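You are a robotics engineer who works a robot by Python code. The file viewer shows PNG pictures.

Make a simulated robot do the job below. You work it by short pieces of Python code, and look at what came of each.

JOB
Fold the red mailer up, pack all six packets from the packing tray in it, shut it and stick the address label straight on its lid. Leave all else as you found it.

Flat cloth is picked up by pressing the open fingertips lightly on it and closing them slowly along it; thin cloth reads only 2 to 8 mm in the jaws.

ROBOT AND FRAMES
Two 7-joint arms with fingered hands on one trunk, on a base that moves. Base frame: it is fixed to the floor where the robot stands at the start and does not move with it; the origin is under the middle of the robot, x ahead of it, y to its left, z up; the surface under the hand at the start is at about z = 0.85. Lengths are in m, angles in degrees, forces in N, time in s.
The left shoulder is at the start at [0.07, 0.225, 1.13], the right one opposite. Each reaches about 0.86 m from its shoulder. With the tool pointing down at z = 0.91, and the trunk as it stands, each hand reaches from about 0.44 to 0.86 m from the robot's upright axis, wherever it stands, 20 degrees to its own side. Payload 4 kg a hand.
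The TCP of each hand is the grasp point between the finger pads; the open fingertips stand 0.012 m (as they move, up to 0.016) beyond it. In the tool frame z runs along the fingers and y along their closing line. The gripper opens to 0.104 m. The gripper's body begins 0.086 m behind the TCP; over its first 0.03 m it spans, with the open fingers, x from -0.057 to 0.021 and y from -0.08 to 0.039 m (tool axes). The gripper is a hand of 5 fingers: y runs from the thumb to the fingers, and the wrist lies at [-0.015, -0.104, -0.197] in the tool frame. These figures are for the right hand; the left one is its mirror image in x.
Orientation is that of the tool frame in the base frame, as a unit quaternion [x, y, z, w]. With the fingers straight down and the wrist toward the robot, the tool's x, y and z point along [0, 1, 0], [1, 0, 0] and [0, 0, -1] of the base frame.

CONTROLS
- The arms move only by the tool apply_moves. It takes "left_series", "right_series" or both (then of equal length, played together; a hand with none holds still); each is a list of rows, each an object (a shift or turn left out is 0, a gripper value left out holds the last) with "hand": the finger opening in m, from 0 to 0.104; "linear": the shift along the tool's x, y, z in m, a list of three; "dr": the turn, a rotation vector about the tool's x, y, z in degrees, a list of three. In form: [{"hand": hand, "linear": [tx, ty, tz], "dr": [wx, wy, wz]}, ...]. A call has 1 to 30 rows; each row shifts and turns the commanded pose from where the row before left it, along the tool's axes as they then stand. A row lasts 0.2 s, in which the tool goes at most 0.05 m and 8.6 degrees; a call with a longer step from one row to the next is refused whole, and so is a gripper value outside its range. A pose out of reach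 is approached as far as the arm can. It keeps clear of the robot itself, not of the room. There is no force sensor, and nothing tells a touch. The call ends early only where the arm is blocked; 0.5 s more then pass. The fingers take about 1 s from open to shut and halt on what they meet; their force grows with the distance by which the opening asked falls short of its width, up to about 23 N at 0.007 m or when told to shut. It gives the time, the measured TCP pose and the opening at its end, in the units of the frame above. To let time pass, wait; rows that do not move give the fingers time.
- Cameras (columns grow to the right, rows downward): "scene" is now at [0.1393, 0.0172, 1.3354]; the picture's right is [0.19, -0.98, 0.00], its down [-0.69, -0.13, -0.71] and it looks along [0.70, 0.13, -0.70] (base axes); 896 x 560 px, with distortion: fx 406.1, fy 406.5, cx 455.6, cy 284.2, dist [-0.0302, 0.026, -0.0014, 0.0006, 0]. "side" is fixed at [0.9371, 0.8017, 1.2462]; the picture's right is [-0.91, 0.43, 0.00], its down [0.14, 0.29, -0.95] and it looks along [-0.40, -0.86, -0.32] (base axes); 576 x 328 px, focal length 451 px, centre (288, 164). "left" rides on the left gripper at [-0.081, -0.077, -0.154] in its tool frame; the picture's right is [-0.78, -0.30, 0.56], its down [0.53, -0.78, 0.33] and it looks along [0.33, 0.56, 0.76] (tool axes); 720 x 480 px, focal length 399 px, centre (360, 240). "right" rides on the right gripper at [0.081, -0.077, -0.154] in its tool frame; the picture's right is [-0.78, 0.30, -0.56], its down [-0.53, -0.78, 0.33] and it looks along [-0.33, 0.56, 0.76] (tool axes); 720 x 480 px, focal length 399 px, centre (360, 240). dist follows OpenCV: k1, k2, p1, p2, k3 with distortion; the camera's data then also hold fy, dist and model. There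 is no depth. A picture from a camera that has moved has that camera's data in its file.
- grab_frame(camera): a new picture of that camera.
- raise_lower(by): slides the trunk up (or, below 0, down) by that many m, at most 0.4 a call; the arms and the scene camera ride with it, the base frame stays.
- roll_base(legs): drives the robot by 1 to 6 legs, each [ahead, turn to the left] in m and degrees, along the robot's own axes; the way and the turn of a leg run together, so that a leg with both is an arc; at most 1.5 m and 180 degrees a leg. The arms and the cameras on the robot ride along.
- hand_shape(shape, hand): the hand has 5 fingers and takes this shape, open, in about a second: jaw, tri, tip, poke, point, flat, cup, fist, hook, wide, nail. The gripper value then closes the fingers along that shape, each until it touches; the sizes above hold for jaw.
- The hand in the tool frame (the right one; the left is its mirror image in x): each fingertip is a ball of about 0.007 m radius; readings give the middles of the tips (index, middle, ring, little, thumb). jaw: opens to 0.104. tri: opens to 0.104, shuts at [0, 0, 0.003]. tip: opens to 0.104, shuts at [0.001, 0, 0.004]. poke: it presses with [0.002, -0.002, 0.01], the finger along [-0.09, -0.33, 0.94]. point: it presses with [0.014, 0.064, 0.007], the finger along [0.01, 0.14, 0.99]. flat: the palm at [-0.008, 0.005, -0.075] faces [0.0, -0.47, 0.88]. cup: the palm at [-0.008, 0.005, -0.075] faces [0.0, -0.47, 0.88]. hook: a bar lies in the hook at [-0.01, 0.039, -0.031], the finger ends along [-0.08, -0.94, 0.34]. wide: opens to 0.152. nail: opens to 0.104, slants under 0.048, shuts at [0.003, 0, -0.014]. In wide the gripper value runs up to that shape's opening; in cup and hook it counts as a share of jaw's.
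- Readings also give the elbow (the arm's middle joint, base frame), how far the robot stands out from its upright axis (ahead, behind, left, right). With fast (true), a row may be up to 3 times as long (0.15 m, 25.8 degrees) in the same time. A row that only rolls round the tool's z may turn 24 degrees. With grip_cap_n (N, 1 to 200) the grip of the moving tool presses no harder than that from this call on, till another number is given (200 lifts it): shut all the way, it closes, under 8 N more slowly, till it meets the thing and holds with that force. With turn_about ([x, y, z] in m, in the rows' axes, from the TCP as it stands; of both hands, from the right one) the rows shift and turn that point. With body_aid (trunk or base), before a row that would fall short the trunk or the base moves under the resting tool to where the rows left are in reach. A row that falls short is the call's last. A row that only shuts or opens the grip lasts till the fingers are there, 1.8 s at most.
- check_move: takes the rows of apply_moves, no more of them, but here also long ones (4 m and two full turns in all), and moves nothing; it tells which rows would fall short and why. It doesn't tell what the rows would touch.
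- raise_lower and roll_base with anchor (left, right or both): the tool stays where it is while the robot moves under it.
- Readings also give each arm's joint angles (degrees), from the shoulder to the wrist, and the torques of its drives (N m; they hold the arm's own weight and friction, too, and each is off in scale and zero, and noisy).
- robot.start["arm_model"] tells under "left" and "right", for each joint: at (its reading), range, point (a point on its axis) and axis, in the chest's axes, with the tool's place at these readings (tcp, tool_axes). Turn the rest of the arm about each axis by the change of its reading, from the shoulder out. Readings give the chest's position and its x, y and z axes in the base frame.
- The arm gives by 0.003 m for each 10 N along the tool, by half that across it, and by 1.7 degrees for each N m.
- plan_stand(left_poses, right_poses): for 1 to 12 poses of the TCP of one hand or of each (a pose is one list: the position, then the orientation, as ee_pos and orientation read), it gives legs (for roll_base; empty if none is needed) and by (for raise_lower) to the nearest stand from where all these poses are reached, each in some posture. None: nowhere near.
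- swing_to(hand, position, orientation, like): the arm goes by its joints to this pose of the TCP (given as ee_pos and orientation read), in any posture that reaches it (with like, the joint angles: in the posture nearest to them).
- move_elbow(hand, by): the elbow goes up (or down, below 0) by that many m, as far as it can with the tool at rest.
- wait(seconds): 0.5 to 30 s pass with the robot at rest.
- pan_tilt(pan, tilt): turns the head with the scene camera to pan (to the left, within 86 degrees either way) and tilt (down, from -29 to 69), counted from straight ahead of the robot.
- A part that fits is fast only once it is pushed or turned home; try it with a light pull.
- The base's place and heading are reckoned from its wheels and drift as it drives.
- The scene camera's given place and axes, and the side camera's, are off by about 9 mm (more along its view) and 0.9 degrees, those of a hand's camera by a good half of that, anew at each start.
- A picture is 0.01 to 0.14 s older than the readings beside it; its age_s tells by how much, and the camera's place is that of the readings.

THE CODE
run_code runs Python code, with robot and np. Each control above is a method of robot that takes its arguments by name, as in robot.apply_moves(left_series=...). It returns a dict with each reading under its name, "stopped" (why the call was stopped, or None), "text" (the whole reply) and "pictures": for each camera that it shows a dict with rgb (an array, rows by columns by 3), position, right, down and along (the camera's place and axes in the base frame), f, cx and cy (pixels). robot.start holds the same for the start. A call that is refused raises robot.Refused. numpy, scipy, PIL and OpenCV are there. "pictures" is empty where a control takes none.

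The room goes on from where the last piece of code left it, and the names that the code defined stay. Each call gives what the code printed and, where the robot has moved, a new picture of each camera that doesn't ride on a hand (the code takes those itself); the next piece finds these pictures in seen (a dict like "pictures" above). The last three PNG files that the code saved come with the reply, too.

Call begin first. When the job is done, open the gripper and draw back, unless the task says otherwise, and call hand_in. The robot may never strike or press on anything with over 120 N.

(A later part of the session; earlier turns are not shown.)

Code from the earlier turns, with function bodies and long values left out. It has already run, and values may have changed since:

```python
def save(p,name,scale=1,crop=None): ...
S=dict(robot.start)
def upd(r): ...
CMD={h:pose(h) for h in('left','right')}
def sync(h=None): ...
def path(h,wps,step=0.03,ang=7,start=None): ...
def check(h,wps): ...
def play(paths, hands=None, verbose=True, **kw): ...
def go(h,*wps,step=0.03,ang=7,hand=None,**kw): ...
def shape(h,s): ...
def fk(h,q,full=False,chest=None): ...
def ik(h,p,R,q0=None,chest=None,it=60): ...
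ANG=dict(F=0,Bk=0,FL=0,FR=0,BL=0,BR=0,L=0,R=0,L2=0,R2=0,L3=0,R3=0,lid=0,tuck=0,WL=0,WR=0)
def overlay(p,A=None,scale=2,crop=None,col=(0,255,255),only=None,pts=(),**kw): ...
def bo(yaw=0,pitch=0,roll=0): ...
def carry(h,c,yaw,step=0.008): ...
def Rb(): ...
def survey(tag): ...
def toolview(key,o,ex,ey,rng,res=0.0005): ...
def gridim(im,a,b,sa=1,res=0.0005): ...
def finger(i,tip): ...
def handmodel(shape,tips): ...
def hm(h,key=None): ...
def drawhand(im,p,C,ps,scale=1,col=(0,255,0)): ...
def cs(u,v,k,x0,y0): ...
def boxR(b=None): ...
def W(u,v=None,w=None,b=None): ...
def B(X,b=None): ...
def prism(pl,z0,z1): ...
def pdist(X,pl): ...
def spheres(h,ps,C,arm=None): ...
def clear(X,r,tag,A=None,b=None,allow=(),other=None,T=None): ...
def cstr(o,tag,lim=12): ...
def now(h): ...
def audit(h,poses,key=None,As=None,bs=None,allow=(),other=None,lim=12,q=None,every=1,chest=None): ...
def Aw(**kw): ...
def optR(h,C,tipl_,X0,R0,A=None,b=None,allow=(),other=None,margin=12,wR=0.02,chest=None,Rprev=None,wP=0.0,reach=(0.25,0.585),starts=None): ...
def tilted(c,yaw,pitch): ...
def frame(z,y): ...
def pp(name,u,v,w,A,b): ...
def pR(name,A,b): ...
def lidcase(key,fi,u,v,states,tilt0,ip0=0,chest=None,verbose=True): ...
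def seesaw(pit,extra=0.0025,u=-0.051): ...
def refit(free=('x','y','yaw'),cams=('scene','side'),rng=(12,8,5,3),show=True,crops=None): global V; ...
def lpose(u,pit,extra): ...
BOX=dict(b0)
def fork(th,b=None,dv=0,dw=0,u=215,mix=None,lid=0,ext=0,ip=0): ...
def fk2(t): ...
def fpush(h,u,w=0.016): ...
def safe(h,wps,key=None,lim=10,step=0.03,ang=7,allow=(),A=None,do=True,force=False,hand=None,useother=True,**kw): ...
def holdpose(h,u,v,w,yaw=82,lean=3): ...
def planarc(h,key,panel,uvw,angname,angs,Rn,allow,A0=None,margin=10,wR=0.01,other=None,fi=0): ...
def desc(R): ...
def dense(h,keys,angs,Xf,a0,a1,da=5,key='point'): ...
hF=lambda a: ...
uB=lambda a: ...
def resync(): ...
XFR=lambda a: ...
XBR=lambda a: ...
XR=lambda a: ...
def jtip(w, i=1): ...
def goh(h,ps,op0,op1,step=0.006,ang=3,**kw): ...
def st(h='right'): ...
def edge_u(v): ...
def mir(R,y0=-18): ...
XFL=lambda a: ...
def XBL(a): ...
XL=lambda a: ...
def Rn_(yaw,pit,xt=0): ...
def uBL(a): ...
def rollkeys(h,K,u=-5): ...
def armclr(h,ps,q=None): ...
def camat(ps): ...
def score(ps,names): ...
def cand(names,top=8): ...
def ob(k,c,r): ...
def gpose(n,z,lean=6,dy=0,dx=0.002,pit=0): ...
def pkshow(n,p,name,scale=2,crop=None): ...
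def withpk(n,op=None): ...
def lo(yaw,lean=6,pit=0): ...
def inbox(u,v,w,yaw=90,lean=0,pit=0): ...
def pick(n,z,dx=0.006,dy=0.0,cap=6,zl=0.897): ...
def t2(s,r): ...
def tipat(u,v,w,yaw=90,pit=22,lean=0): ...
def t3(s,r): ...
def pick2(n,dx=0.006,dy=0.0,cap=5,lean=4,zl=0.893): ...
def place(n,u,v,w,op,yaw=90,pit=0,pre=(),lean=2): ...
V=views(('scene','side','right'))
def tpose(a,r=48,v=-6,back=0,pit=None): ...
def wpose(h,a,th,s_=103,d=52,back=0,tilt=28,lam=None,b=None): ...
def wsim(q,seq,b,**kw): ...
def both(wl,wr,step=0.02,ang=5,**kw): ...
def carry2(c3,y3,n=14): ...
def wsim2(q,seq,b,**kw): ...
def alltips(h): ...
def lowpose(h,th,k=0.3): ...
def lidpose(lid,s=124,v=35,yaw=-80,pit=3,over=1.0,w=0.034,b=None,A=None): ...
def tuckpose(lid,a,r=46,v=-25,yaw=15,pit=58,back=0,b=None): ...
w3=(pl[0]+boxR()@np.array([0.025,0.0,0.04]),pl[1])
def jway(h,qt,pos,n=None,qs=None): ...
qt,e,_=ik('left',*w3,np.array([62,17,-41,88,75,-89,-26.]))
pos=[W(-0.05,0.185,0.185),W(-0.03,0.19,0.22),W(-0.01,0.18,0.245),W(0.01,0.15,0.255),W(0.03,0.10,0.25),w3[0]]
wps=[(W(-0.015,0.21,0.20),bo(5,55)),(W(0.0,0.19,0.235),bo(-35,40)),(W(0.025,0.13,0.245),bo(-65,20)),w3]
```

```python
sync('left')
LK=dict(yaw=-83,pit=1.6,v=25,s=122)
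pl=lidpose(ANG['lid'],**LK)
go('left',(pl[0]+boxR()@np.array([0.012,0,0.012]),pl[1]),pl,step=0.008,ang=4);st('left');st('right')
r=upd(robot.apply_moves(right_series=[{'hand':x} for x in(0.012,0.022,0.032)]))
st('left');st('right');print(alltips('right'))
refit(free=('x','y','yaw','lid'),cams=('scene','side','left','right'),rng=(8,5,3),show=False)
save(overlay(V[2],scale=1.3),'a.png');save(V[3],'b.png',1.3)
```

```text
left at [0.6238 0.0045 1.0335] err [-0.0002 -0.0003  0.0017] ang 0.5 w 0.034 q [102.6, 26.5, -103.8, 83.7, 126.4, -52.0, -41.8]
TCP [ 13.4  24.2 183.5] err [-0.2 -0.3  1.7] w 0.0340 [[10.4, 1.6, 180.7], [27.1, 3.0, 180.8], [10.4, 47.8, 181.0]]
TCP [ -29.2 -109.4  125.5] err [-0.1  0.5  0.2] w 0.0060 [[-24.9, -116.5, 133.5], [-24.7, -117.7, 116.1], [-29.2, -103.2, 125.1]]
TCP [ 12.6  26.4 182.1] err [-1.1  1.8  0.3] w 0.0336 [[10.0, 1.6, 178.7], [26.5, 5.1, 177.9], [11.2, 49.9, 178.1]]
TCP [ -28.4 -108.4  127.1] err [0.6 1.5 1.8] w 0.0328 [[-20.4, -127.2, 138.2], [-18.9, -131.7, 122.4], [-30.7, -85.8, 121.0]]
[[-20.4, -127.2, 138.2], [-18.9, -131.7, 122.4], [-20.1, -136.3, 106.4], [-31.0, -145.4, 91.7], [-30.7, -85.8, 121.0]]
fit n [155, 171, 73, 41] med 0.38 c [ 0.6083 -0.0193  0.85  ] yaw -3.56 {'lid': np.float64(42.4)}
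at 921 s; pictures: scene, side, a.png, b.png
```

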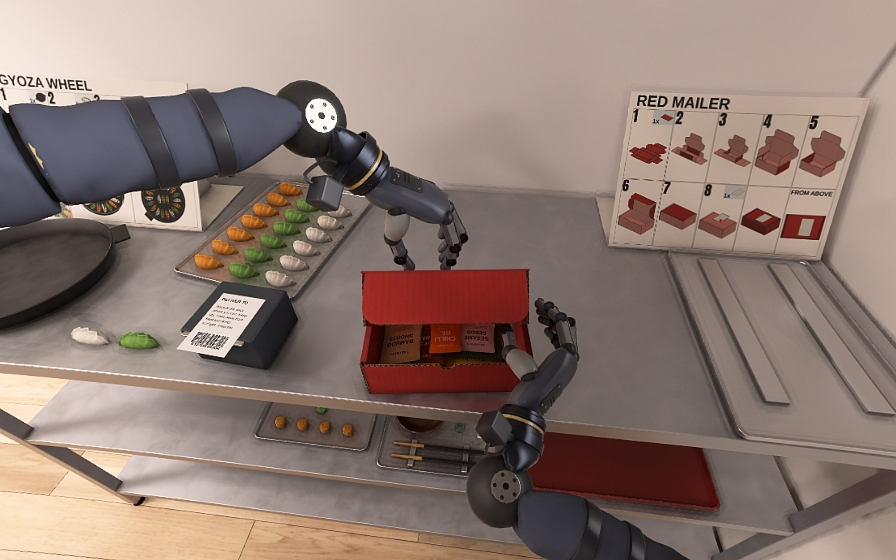

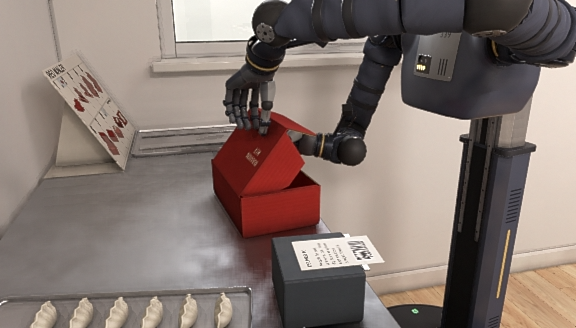

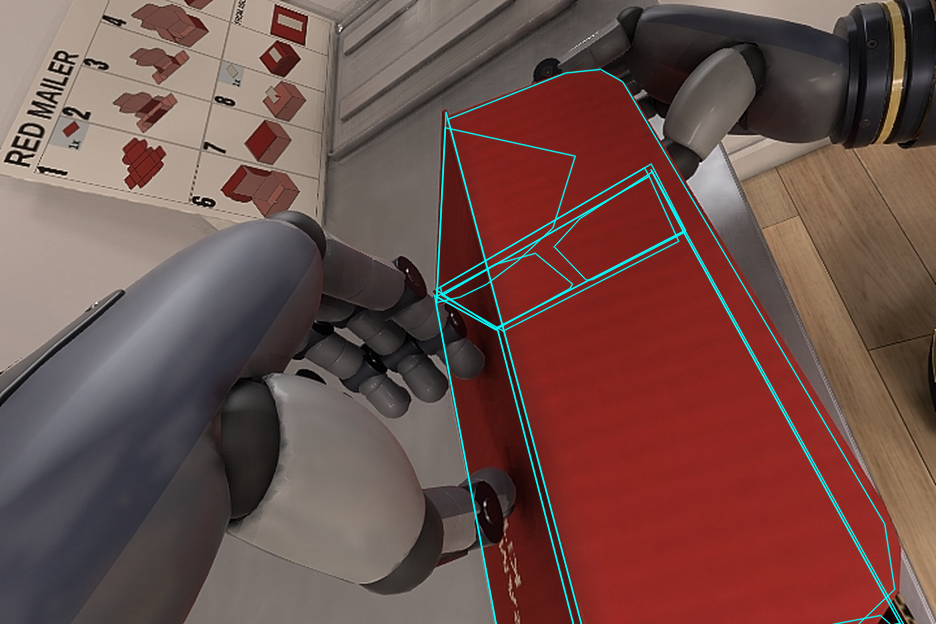

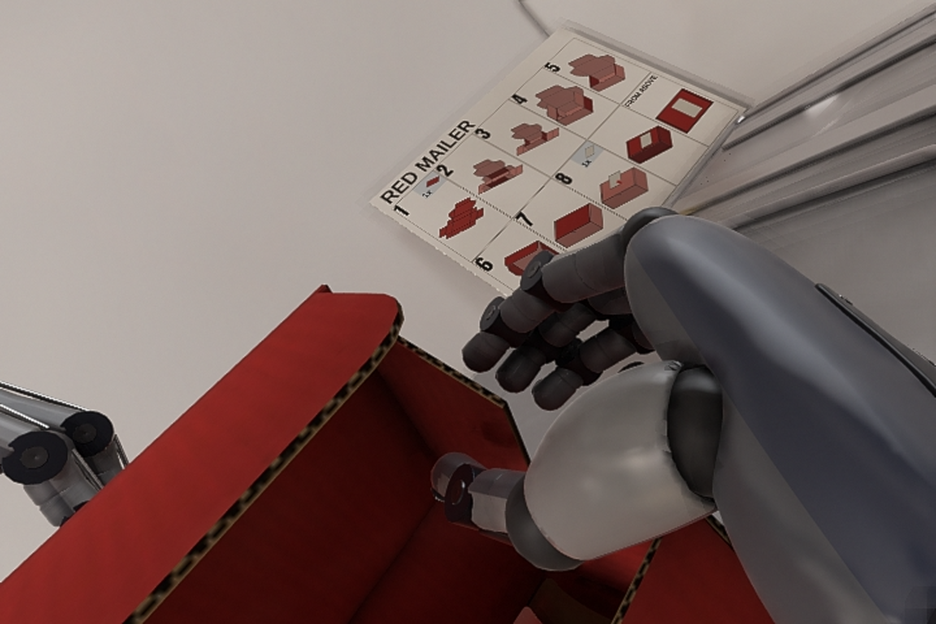

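```python
p,R=CMD['right'];d=boxR()
wps=[(p+d@np.array([-0.004,-0.004,0.004]),R),(p+d@np.array([-0.038,-0.012,0.008]),R),(p+d@np.array([-0.046,-0.07,0.016]),R)]
if safe('right',wps,('jaw',0.033),lim=5,step=0.008):
    play({'left':[lidpose(l,**LK) for l in np.arange(43,55.1,1.5)]});st('left')
    ANG['lid']=55
    refit(free=('x','y','yaw','lid','tuck'),cams=('scene','side','left','right'),rng=(8,5,3),show=False)
    save(overlay(V[0],scale=4,crop=(330,230,580,420)),'a.png');save(V[1],'b.png',4,(170,60,360,250));save(overlay(V[3],scale=1.3),'c.png')
```

```text
right clear: WR/thb:4@0.11 
  NOT MOVED
at 921 s; pictures: scene, side
```

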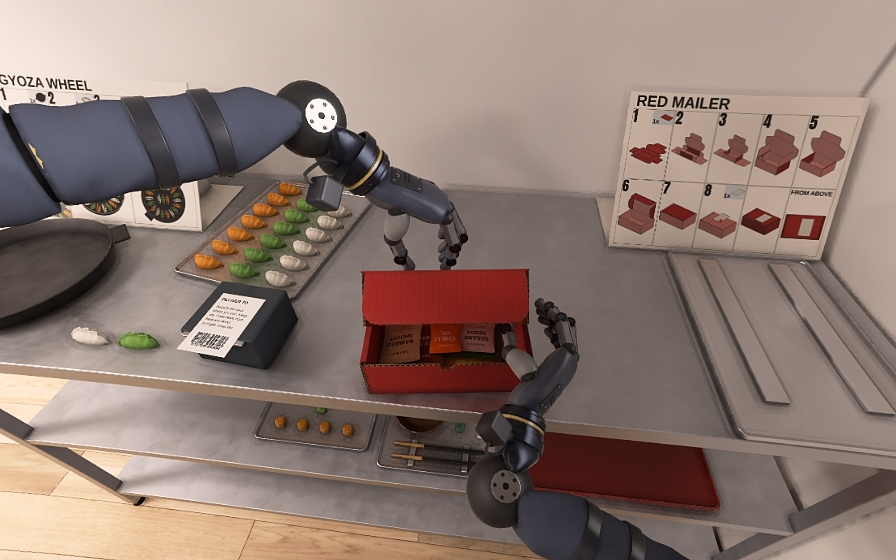

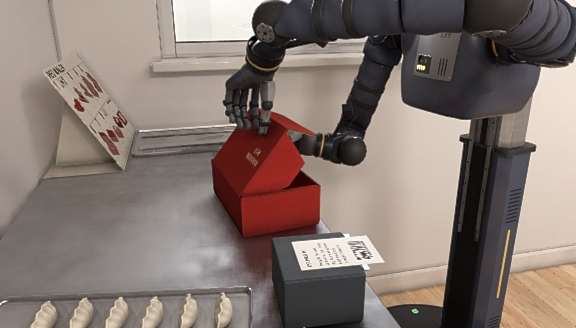

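```python
wps=[(p+d@np.array([-0.006,0.001,0.003]),R),(p+d@np.array([-0.040,-0.002,0.006]),R),(p+d@np.array([-0.048,-0.07,0.016]),R)]
if safe('right',wps,('jaw',0.033),lim=5,step=0.008):
    play({'left':[lidpose(l,**LK) for l in np.arange(43,55.1,1.5)]});st('left')
    ANG['lid']=55
    refit(free=('x','y','yaw','lid','tuck'),cams=('scene','side','left','right'),rng=(8,5,3),show=False)
    save(overlay(V[0],scale=4,crop=(330,230,580,420)),'a.png');save(V[1],'b.png',4,(170,60,360,250));save(overlay(V[3],scale=1.3),'c.png')
```

```text
right clear: WR/idx:10@0.00 
right at [ 0.5172 -0.1934  0.9924] err [-0.0027 -0.0002  0.0011] ang 0.2 w 0.0329 q [-0.7, 34.0, -52.2, 127.8, -79.8, -85.9, 161.4]
left at [0.6016 0.0068 1.0149] err [-0.0006  0.0004  0.0011] ang 0.2 w 0.0318 q [101.8, 28.9, -105.2, 90.1, 123.4, -47.7, -38.4]
TCP [ -8.3  25.7 164.9] err [-0.7  0.4  1.1] w 0.0318 [[-11.7, 2.1, 160.7], [5.6, 4.4, 160.9], [-11.8, 49.8, 161.1]]
fit n [209, 163, 62, 46] med 0.70 c [ 0.608  -0.0189  0.85  ] yaw -3.37 {'lid': np.float64(56.0), 'tuck': np.float64(63.7)}
at 926 s; pictures: scene, side, a.png, b.png, c.png
```

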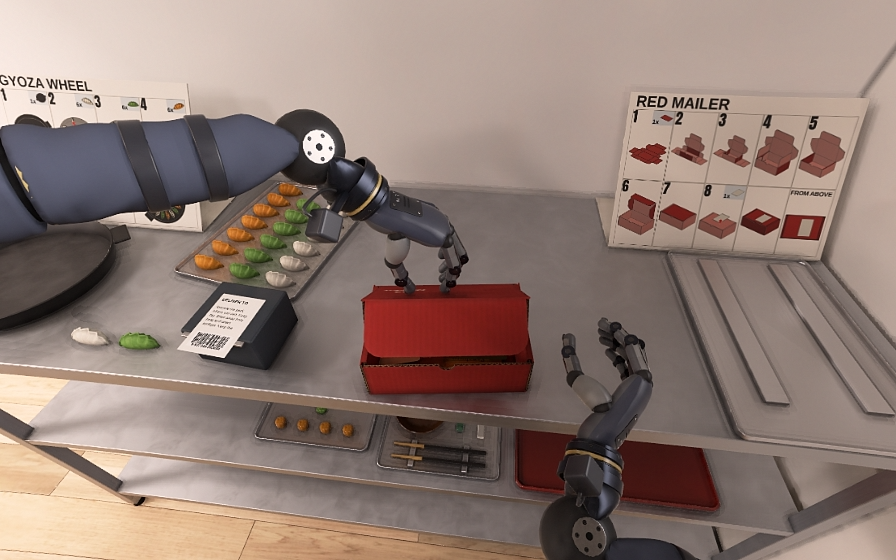

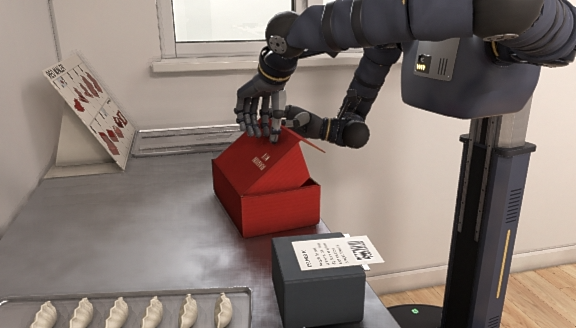

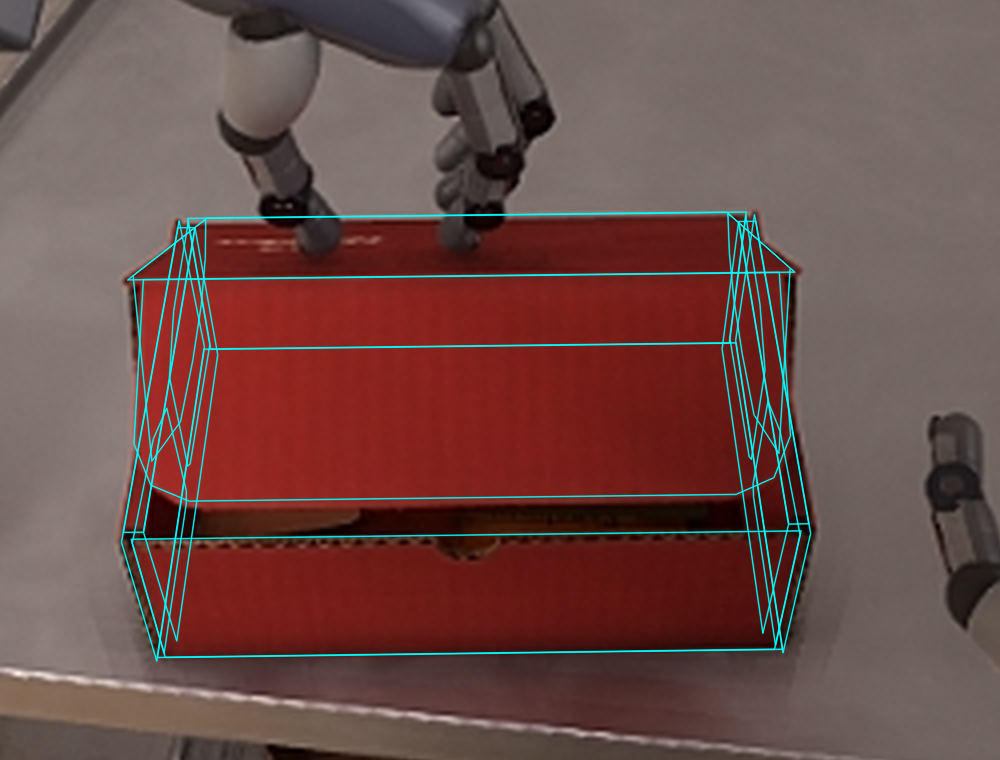

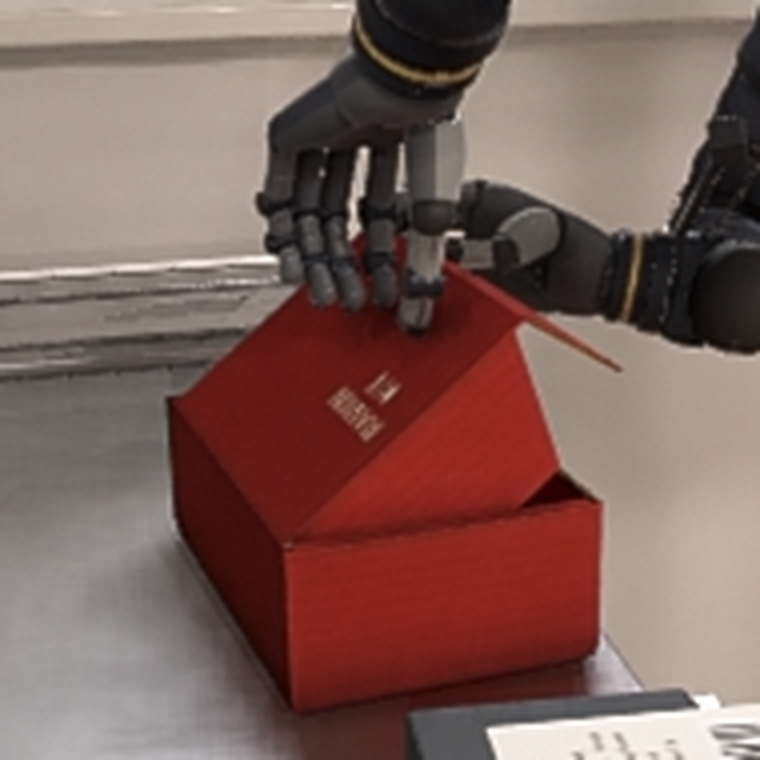

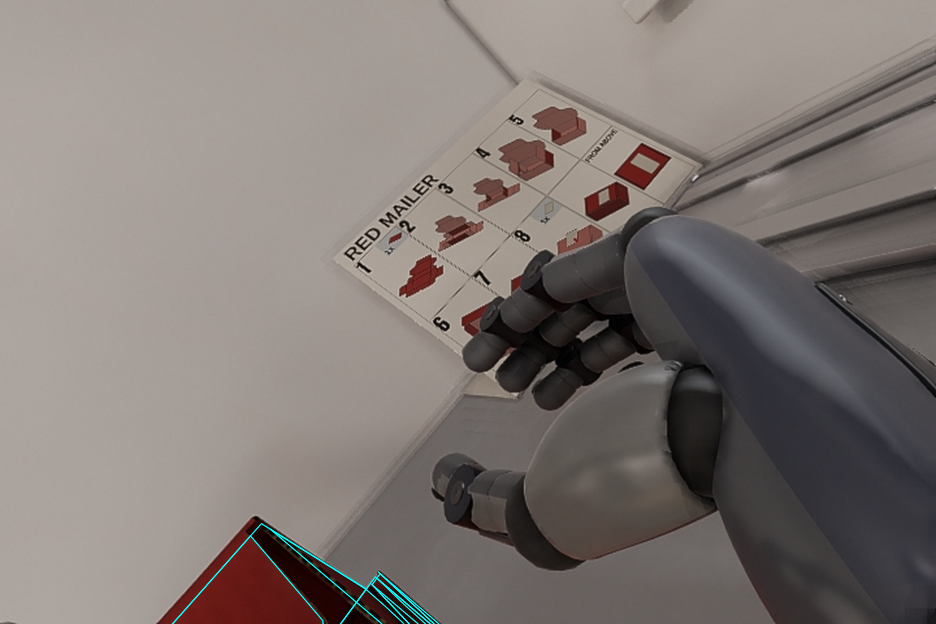

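```python
ANG['tuck']=67
shape('right','point');sync('right')
TK=dict(yaw=22,pit=46,v=-15,r=46)
ps=tuckpose(56,67,back=25,**TK)
wps=[(W(-0.10,-0.19,0.16),bo(10,50)),ps]
audit('right',path('right',wps,0.03,7,start=CMD['right']),'point',other=now('left')[:2],lim=30,every=3)
print(check('right',wps)[:300])
qr=None
audit('right',[ps]+[tuckpose(l,a,**TK) for l,a in((56,67),(57,80),(58,90),(60,100),(61,107),(65,108),(69,105))],'point',As=[Aw()]+[Aw(lid=l,tuck=a) for l,a in((56,67),(57,80),(58,90),(60,100),(61,107),(65,108),(69,105))],other=now('left')[:2],lim=25,q=np.array([0,35,-58,133,-69,-55,79.]))
print(check('right',wps+[tuckpose(l,a,**TK) for l,a in((56,67),(58,90),(61,107),(69,105))])[:300])
```

```text
0 [ 0.516 -0.194  0.994]  [ -1  37 -53 129 -79 -84 157] 
3 [ 0.511 -0.196  0.998]  [ -1  47 -53 135 -76 -79 143] 
6 [ 0.506 -0.198  1.002]  [  1  57 -54 140 -69 -74 128] 
8 [ 0.503 -0.2    1.005] IK 5 [  3  62 -54 143 -64 -71 118] 
9 [ 0.502 -0.2    1.006] IK 12 [  4  64 -54 143 -62 -68 114] 
10 [ 0.5   -0.201  1.007] IK 20 [  5  66 -54 143 -60 -65 110] 
11 [ 0.499 -0.202  1.009] IK 28 [  6  68 -53 143 -57 -63 105] 
12 [ 0.497 -0.203  1.01 ] IK 36 [  7  70 -53 143 -54 -60 100] 
13 [ 0.493 -0.178  1.005] IK 36 [  7  65 -54 143 -53 -59  94] 
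14 [ 0.49  -0.154  0.999] IK 35 [  8  59 -55 143 -52 -59  88] 
15 [ 0.486 -0.129  0.994] IK 32 [  9  54 -57 143 -50 -59  82] 
16 [ 0.483 -0.105  0.989] IK 28 [  9  49 -59 143 -48 -60  76] tuck/idx:29
17 [ 0.479 -0.081  0.984] IK 22 [ 10  44 -61 143 -46 -61  70] tuck/idx:27
18 [ 0.475 -0.056  0.978] IK 15 [ 12  40 -62 143 -43 -62  66] tuck/idx:25
right hand would fall short: row 1, 2 (row 1: joint 4 at its end (1 is at the shoulder); short by 0.01 m and 25.0 degrees; the last pose is in reach with the trunk moved by 0.05 m; with body_aid the robot looks for a place from which the rows are in reach)
right fingertips at the last pose, as now b
0 [ 0.475 -0.056  0.978] IK 15 [  5  37 -56 143 -42 -58  61] tuck/idx:25
1 [ 0.488 -0.057  0.957]  [  6  39 -55 142 -40 -57  62] tuck/idx:-0
2 [ 0.491 -0.057  0.945]  [  5  39 -55 140 -42 -55  64] tuck/idx:-0
3 [ 0.496 -0.057  0.936]  [  5  39 -55 138 -43 -54  65] tuck/idx:-0
4 [ 0.5   -0.058  0.925]  [  4  39 -55 136 -44 -52  67] tuck/idx:-0
5 [ 0.505 -0.058  0.92 ]  [  4  39 -55 135 -45 -51  68] tuck/idx:-0
6 [ 0.503 -0.058  0.91 ]  [  3  39 -55 133 -47 -50  70] tuck/idx:-0 F/idx:19
7 [ 0.5   -0.058  0.9  ]  [  2  38 -55 132 -49 -49  71] tuck/idx:-0 F/idx:8
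right hand would fall short: row 1, 2 (row 1: joint 4 at its end (1 is at the shoulder); short by 0.01 m and 25.0 degrees; another posture of the arm reaches the last pose; with body_aid the robot looks for a place from which the rows are in reach)
right fingertips at the last pose, as now bent (bas
at 928 s; pictures: scene, side
```

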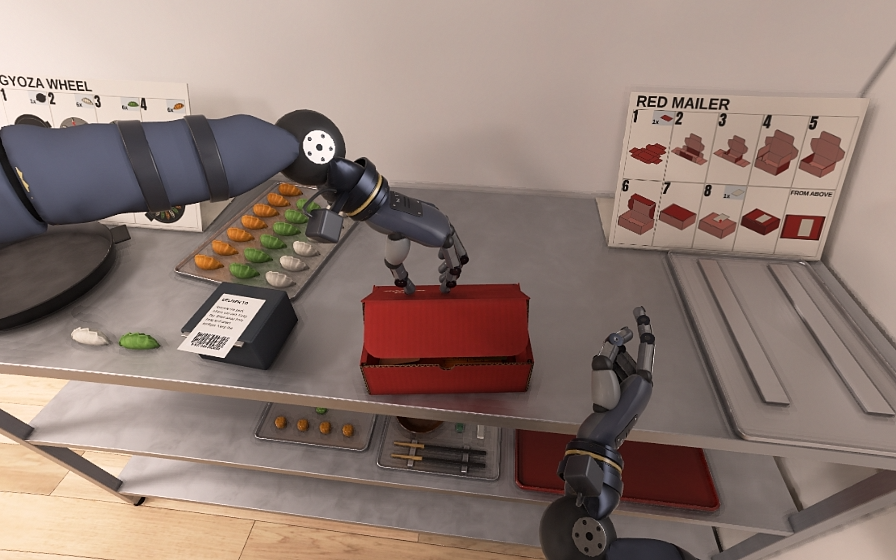

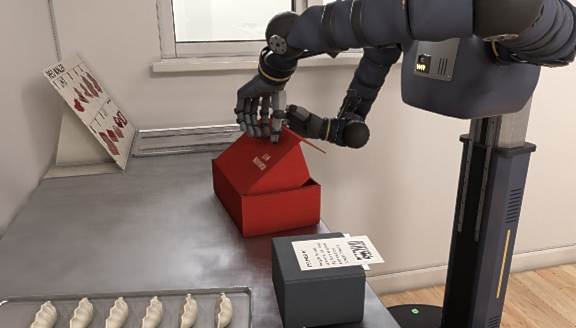

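```python
TK=dict(yaw=10,pit=62,v=-15,r=46)
ps=tuckpose(56,67,back=22,**TK)
wps=[(W(-0.11,-0.15,0.125),bo(5,72)),ps]
seqT=((56,67),(57,80),(58,90),(60,100),(61,107),(65,108),(69,105))
qr=audit('right',path('right',wps,0.03,7,start=CMD['right']),'point',other=now('left')[:2],lim=30,every=3)
audit('right',[tuckpose(l,a,**TK) for l,a in seqT],'point',As=[Aw(lid=l,tuck=a) for l,a in seqT],other=now('left')[:2],lim=25,q=qr)
print(check('right',wps+[tuckpose(l,a,**TK) for l,a in seqT])[:300])
```

```text
0 [ 0.515 -0.191  0.991]  [ -1  36 -53 128 -82 -85 157] 
3 [ 0.508 -0.183  0.987]  [  0  40 -56 127 -87 -83 144] 
6 [ 0.501 -0.175  0.982]  [  0  44 -59 129 -90 -79 130] 
9 [ 0.494 -0.167  0.978]  [  0  49 -61 131 -90 -74 114] 
12 [ 0.489 -0.133  0.973]  [  2  46 -63 133 -87 -69  96] 
15 [ 0.486 -0.046  0.965]  [  5  31 -67 132 -77 -66  79] tuck/idx:21
0 [ 0.497 -0.047  0.946]  [  5  31 -66 128 -78 -65  83] tuck/idx:-1
1 [ 0.501 -0.047  0.934]  [  5  31 -66 126 -79 -64  85] tuck/idx:-0
2 [ 0.505 -0.047  0.925]  [  6  31 -66 124 -79 -64  87] tuck/idx:-0
3 [ 0.51  -0.048  0.915]  [  6  31 -66 122 -80 -64  89] tuck/idx:0
4 [ 0.514 -0.048  0.91 ]  [  6  31 -66 120 -80 -63  90] tuck/idx:0 F/midP:22
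5 [ 0.513 -0.048  0.899]  [  6  31 -67 119 -82 -63  93] tuck/idx:0 F/idx:18
6 [ 0.509 -0.048  0.889]  [  5  31 -67 117 -84 -64  94] tuck/idx:0 F/idx:8
every row is in reach
right fingertips at the last pose, as now bent (base frame): [[0.538, -0.03, 0.946], [0.46, -0.062, 0.91], [0.458, -0.08, 0.908], [0.457, -0.092, 0.91], [0.501, -0.03, 0.932]]
at 928 s; pictures: scene, side
```

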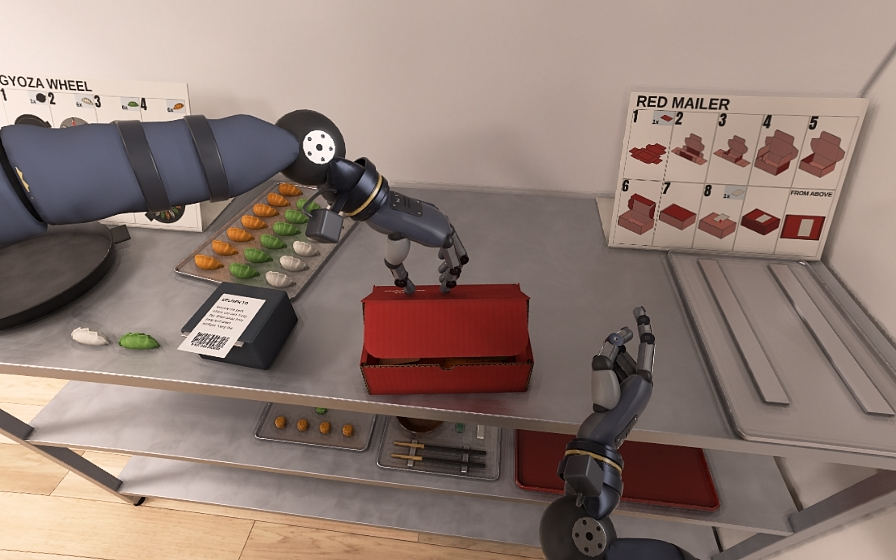

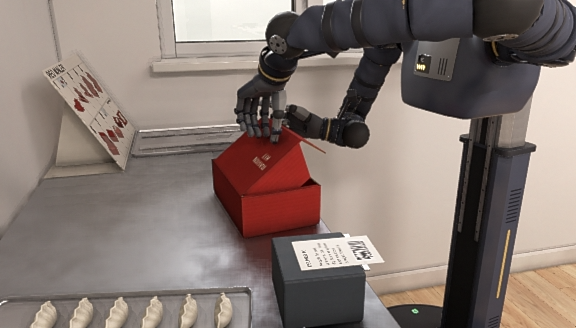

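```python
TK=dict(yaw=12,pit=62,v=0,r=46)
ps=tuckpose(56,67,back=16,**TK)
wps=[(W(-0.11,-0.15,0.125),bo(5,72)),tuckpose(56,67,back=30,**TK),ps]
safe('right',wps,'point',lim=8,step=0.025,ang=6);st('right');st('left')
refit(free=('x','y','yaw','lid','tuck'),cams=('scene','side','left','right'),rng=(8,5,3),show=False)
save(overlay(V[2],scale=1.3),'a.png');save(overlay(V[1],scale=4,crop=(170,60,360,250)),'b.png');save(overlay(V[3],scale=1.3),'c.png')
```

```text
right clear: tuck/idx:15@0.97 
right at [ 0.493  -0.0318  0.9598] err [ 0.0026  0.0006 -0.0003] ang 0.3 w 0.0961 q [6.8, 30.0, -67.8, 129.6, -75.9, -64.1, 79.7]
TCP [-114.1  -19.7  109.8] err [ 2.5  0.8 -0.3] w 0.0961 [[-87.2, 0.3, 165.6], [-165.1, -39.6, 130.5], [-127.8, -3.7, 149.5]]
TCP [ -7.6  25.  163.7] err [-0.3  0.1 -0.1] w 0.0321 [[-11.1, 1.3, 159.5], [6.2, 3.6, 159.7], [-11.0, 49.1, 159.9]]
fit n [177, 161, 54, 76] med 0.62 c [ 0.6073 -0.0198  0.85  ] yaw -3.68 {'lid': np.float64(56.1), 'tuck': np.float64(65.7)}
at 932 s; pictures: scene, side, a.png, b.png, c.png
```

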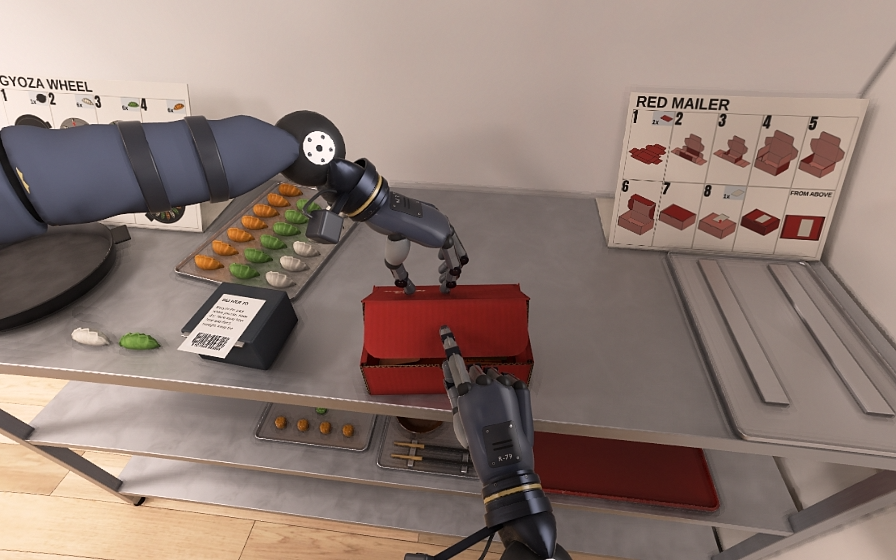

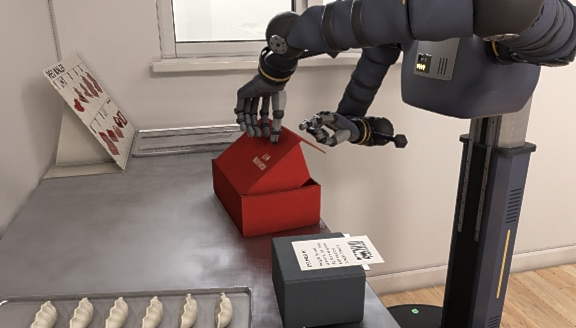

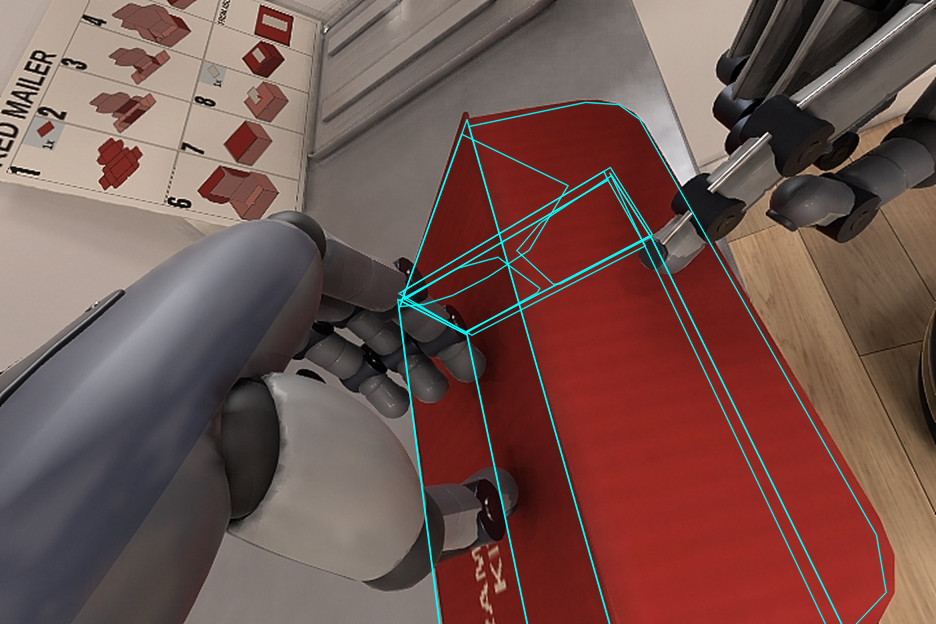

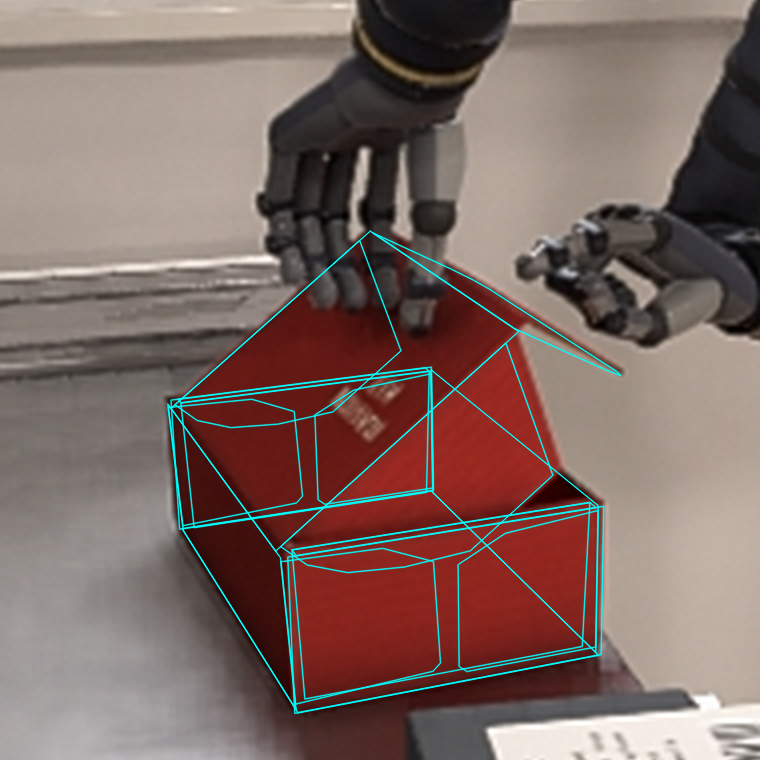

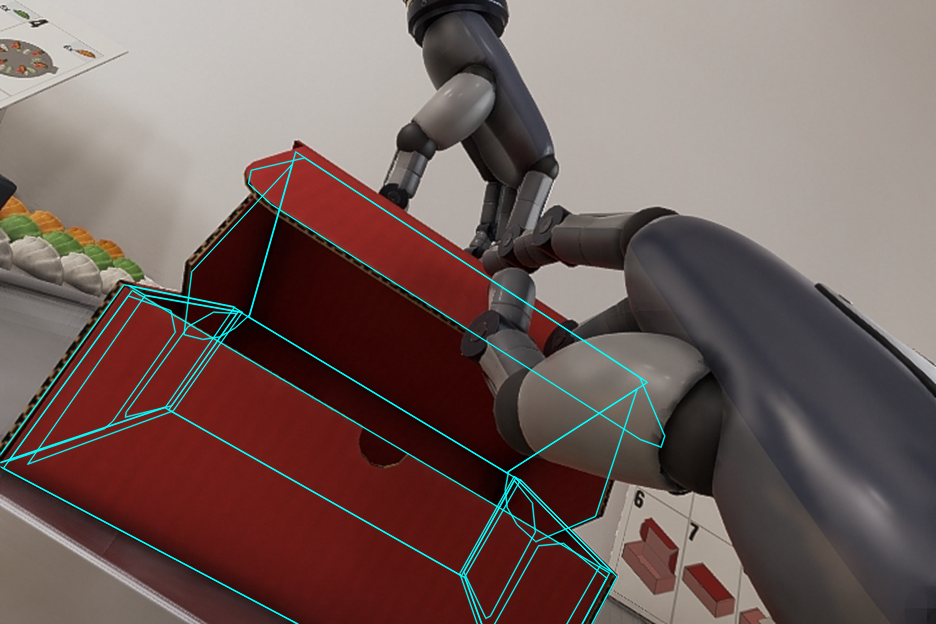

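```python
B1=dict(BOX)
go('right',tuckpose(56,66,back=6,**TK),tuckpose(56,66,**TK),step=0.006)
al=np.linspace(69,112,16);ll=np.interp(al,[69,112],[56,60])
play({'left':[lidpose(l-1,**LK) for l in ll],'right':[tuckpose(l,a,**TK) for l,a in zip(ll,al)]});st('left');st('right')
ANG['lid']=60;ANG['tuck']=106
refit(free=('x','y','yaw','lid','tuck'),cams=('scene','side','left','right'),rng=(12,8,5,3),show=False)
print((B(pp('tuck',374,0,1.5,ANG,BOX))*1000).round(1))
save(overlay(V[2],scale=1.3),'a.png');save(V[1],'b.png',4,(170,60,360,250));save(overlay(V[3],scale=1.3),'c.png')
```

```text
right at [ 0.4984 -0.0336  0.9478] err [ 0.0011 -0.0004  0.0008] ang 0.3 w 0.0 q [6.7, 30.0, -67.3, 127.0, -77.1, -63.6, 82.5]
left at [0.5957 0.0068 1.0093] err [-0.0004  0.0011  0.0019] ang 0.4 w 0.0323 q [101.5, 29.5, -105.6, 91.6, 122.4, -46.5, -37.5]
right at [ 0.5197 -0.0351  0.9108] err [ 0.0006 -0.0005  0.0003] ang 0.3 w 0.0961 q [8.4, 30.0, -67.4, 119.1, -79.4, -62.2, 90.7]
TCP [-13.3  25.8 159.3] err [-0.4  1.1  1.9] w 0.0323 [[-16.6, 2.1, 155.2], [0.7, 4.5, 155.3], [-16.8, 49.9, 155.5]]
TCP [-86.5 -20.9  60.8] err [ 0.7 -0.4  0.3] w 0.0961 [[-61.3, -1.5, 114.8], [-137.6, -40.8, 81.3], [-100.4, -4.9, 100.4]]
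fit n [181, 169, 73, 75] med 0.42 c [ 0.6264 -0.0185  0.85  ] yaw -1.13 {'lid': np.float64(64.0), 'tuck': np.float64(88.9)}
[-85.4  -0.   89.8]
at 937 s; pictures: scene, side, a.png, b.png, c.png
```

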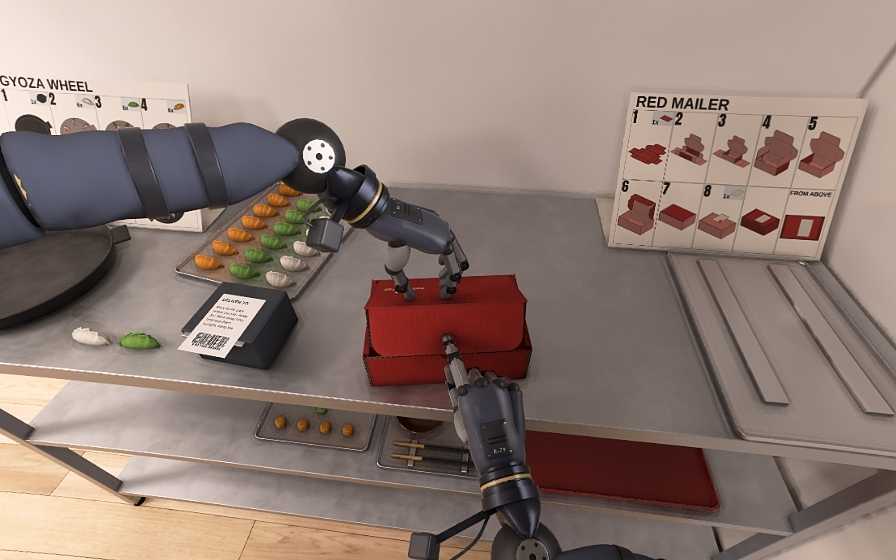

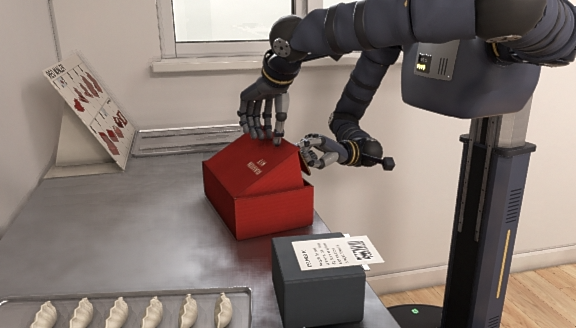

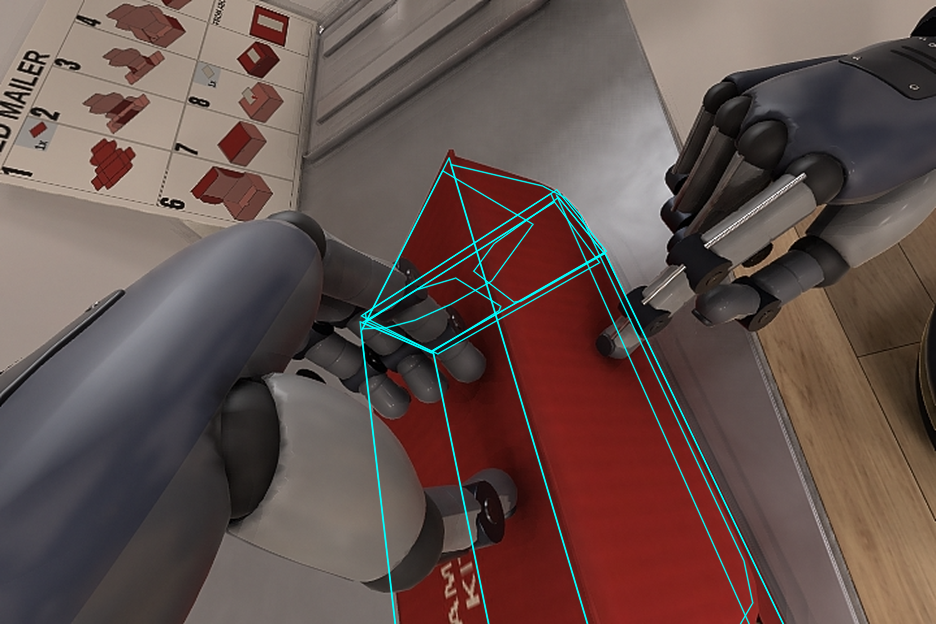

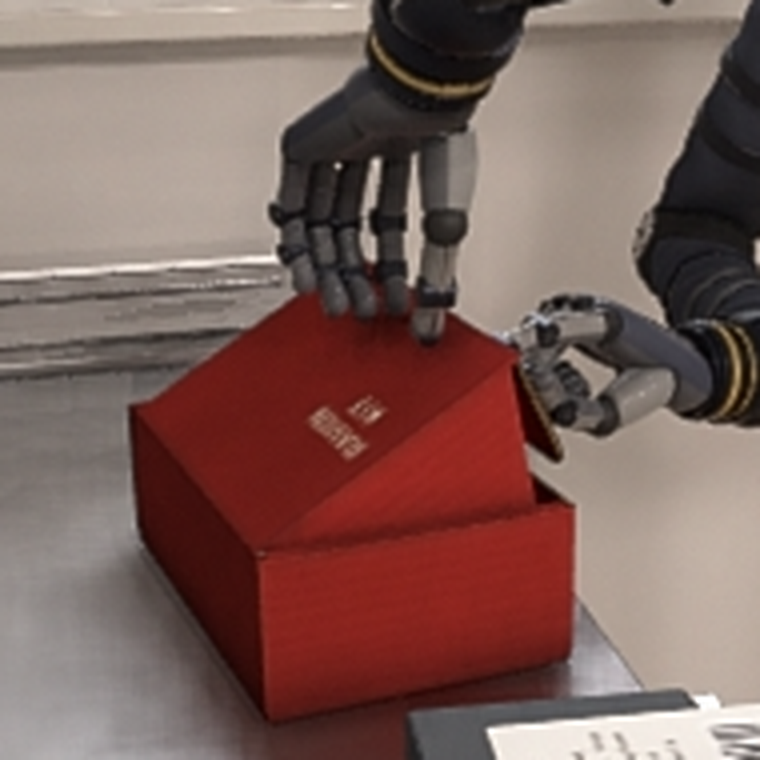

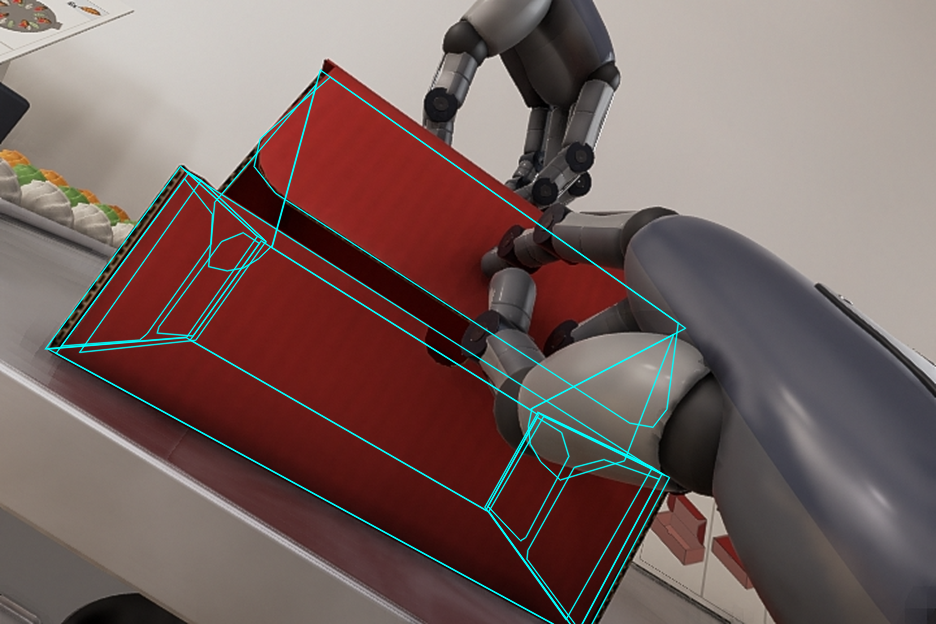

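```python
p,R=CMD['right'];go('right',(p+boxR()@np.array([-0.008,0,0.005]),R),step=0.005)
pL,RL=CMD['left']
go('left',(pL+boxR()@np.array([0.004,0,0.010]),RL),(pL+boxR()@np.array([0.012,0,0.025]),RL),step=0.005)
ANG['tuck']=80
refit(free=('x','y','yaw','lid','tuck'),cams=('scene','side','left','right'),rng=(12,8,5,3),show=False)
print((B(pp('tuck',374,0,1.5,ANG,BOX))*1000).round(1));st('right')
save(overlay(V[2],scale=1.3),'a.png');save(overlay(V[1],scale=4,crop=(170,60,360,250)),'b.png');save(overlay(V[3],scale=1.3),'c.png')
```

```text
right at [ 0.5128 -0.0335  0.915 ] err [ 0.0017  0.001  -0.0005] ang 0.2 w 0.0 q [7.7, 30.1, -67.6, 120.5, -79.4, -62.6, 89.4]
left at [0.6086 0.0059 1.0341] err [0.0005 0.0004 0.0017] ang 0.2 w 0.0327 q [103.3, 28.5, -104.4, 88.5, 125.1, -49.7, -38.8]
fit n [190, 207, 62, 109] med 0.93 c [ 0.6251 -0.0186  0.85  ] yaw -1.34 {'lid': np.float64(62.4), 'tuck': np.float64(79.6)}
[-94.3  -0.  101.3]
TCP [-112.   -17.6   65.3] err [ 1.6  1.  -0.2] w 0.0000 [[-84.7, 1.4, 121.5], [-163.9, -35.3, 85.8], [-125.1, -1.1, 105.0]]
at 940 s; pictures: scene, side, a.png, b.png, c.png
```

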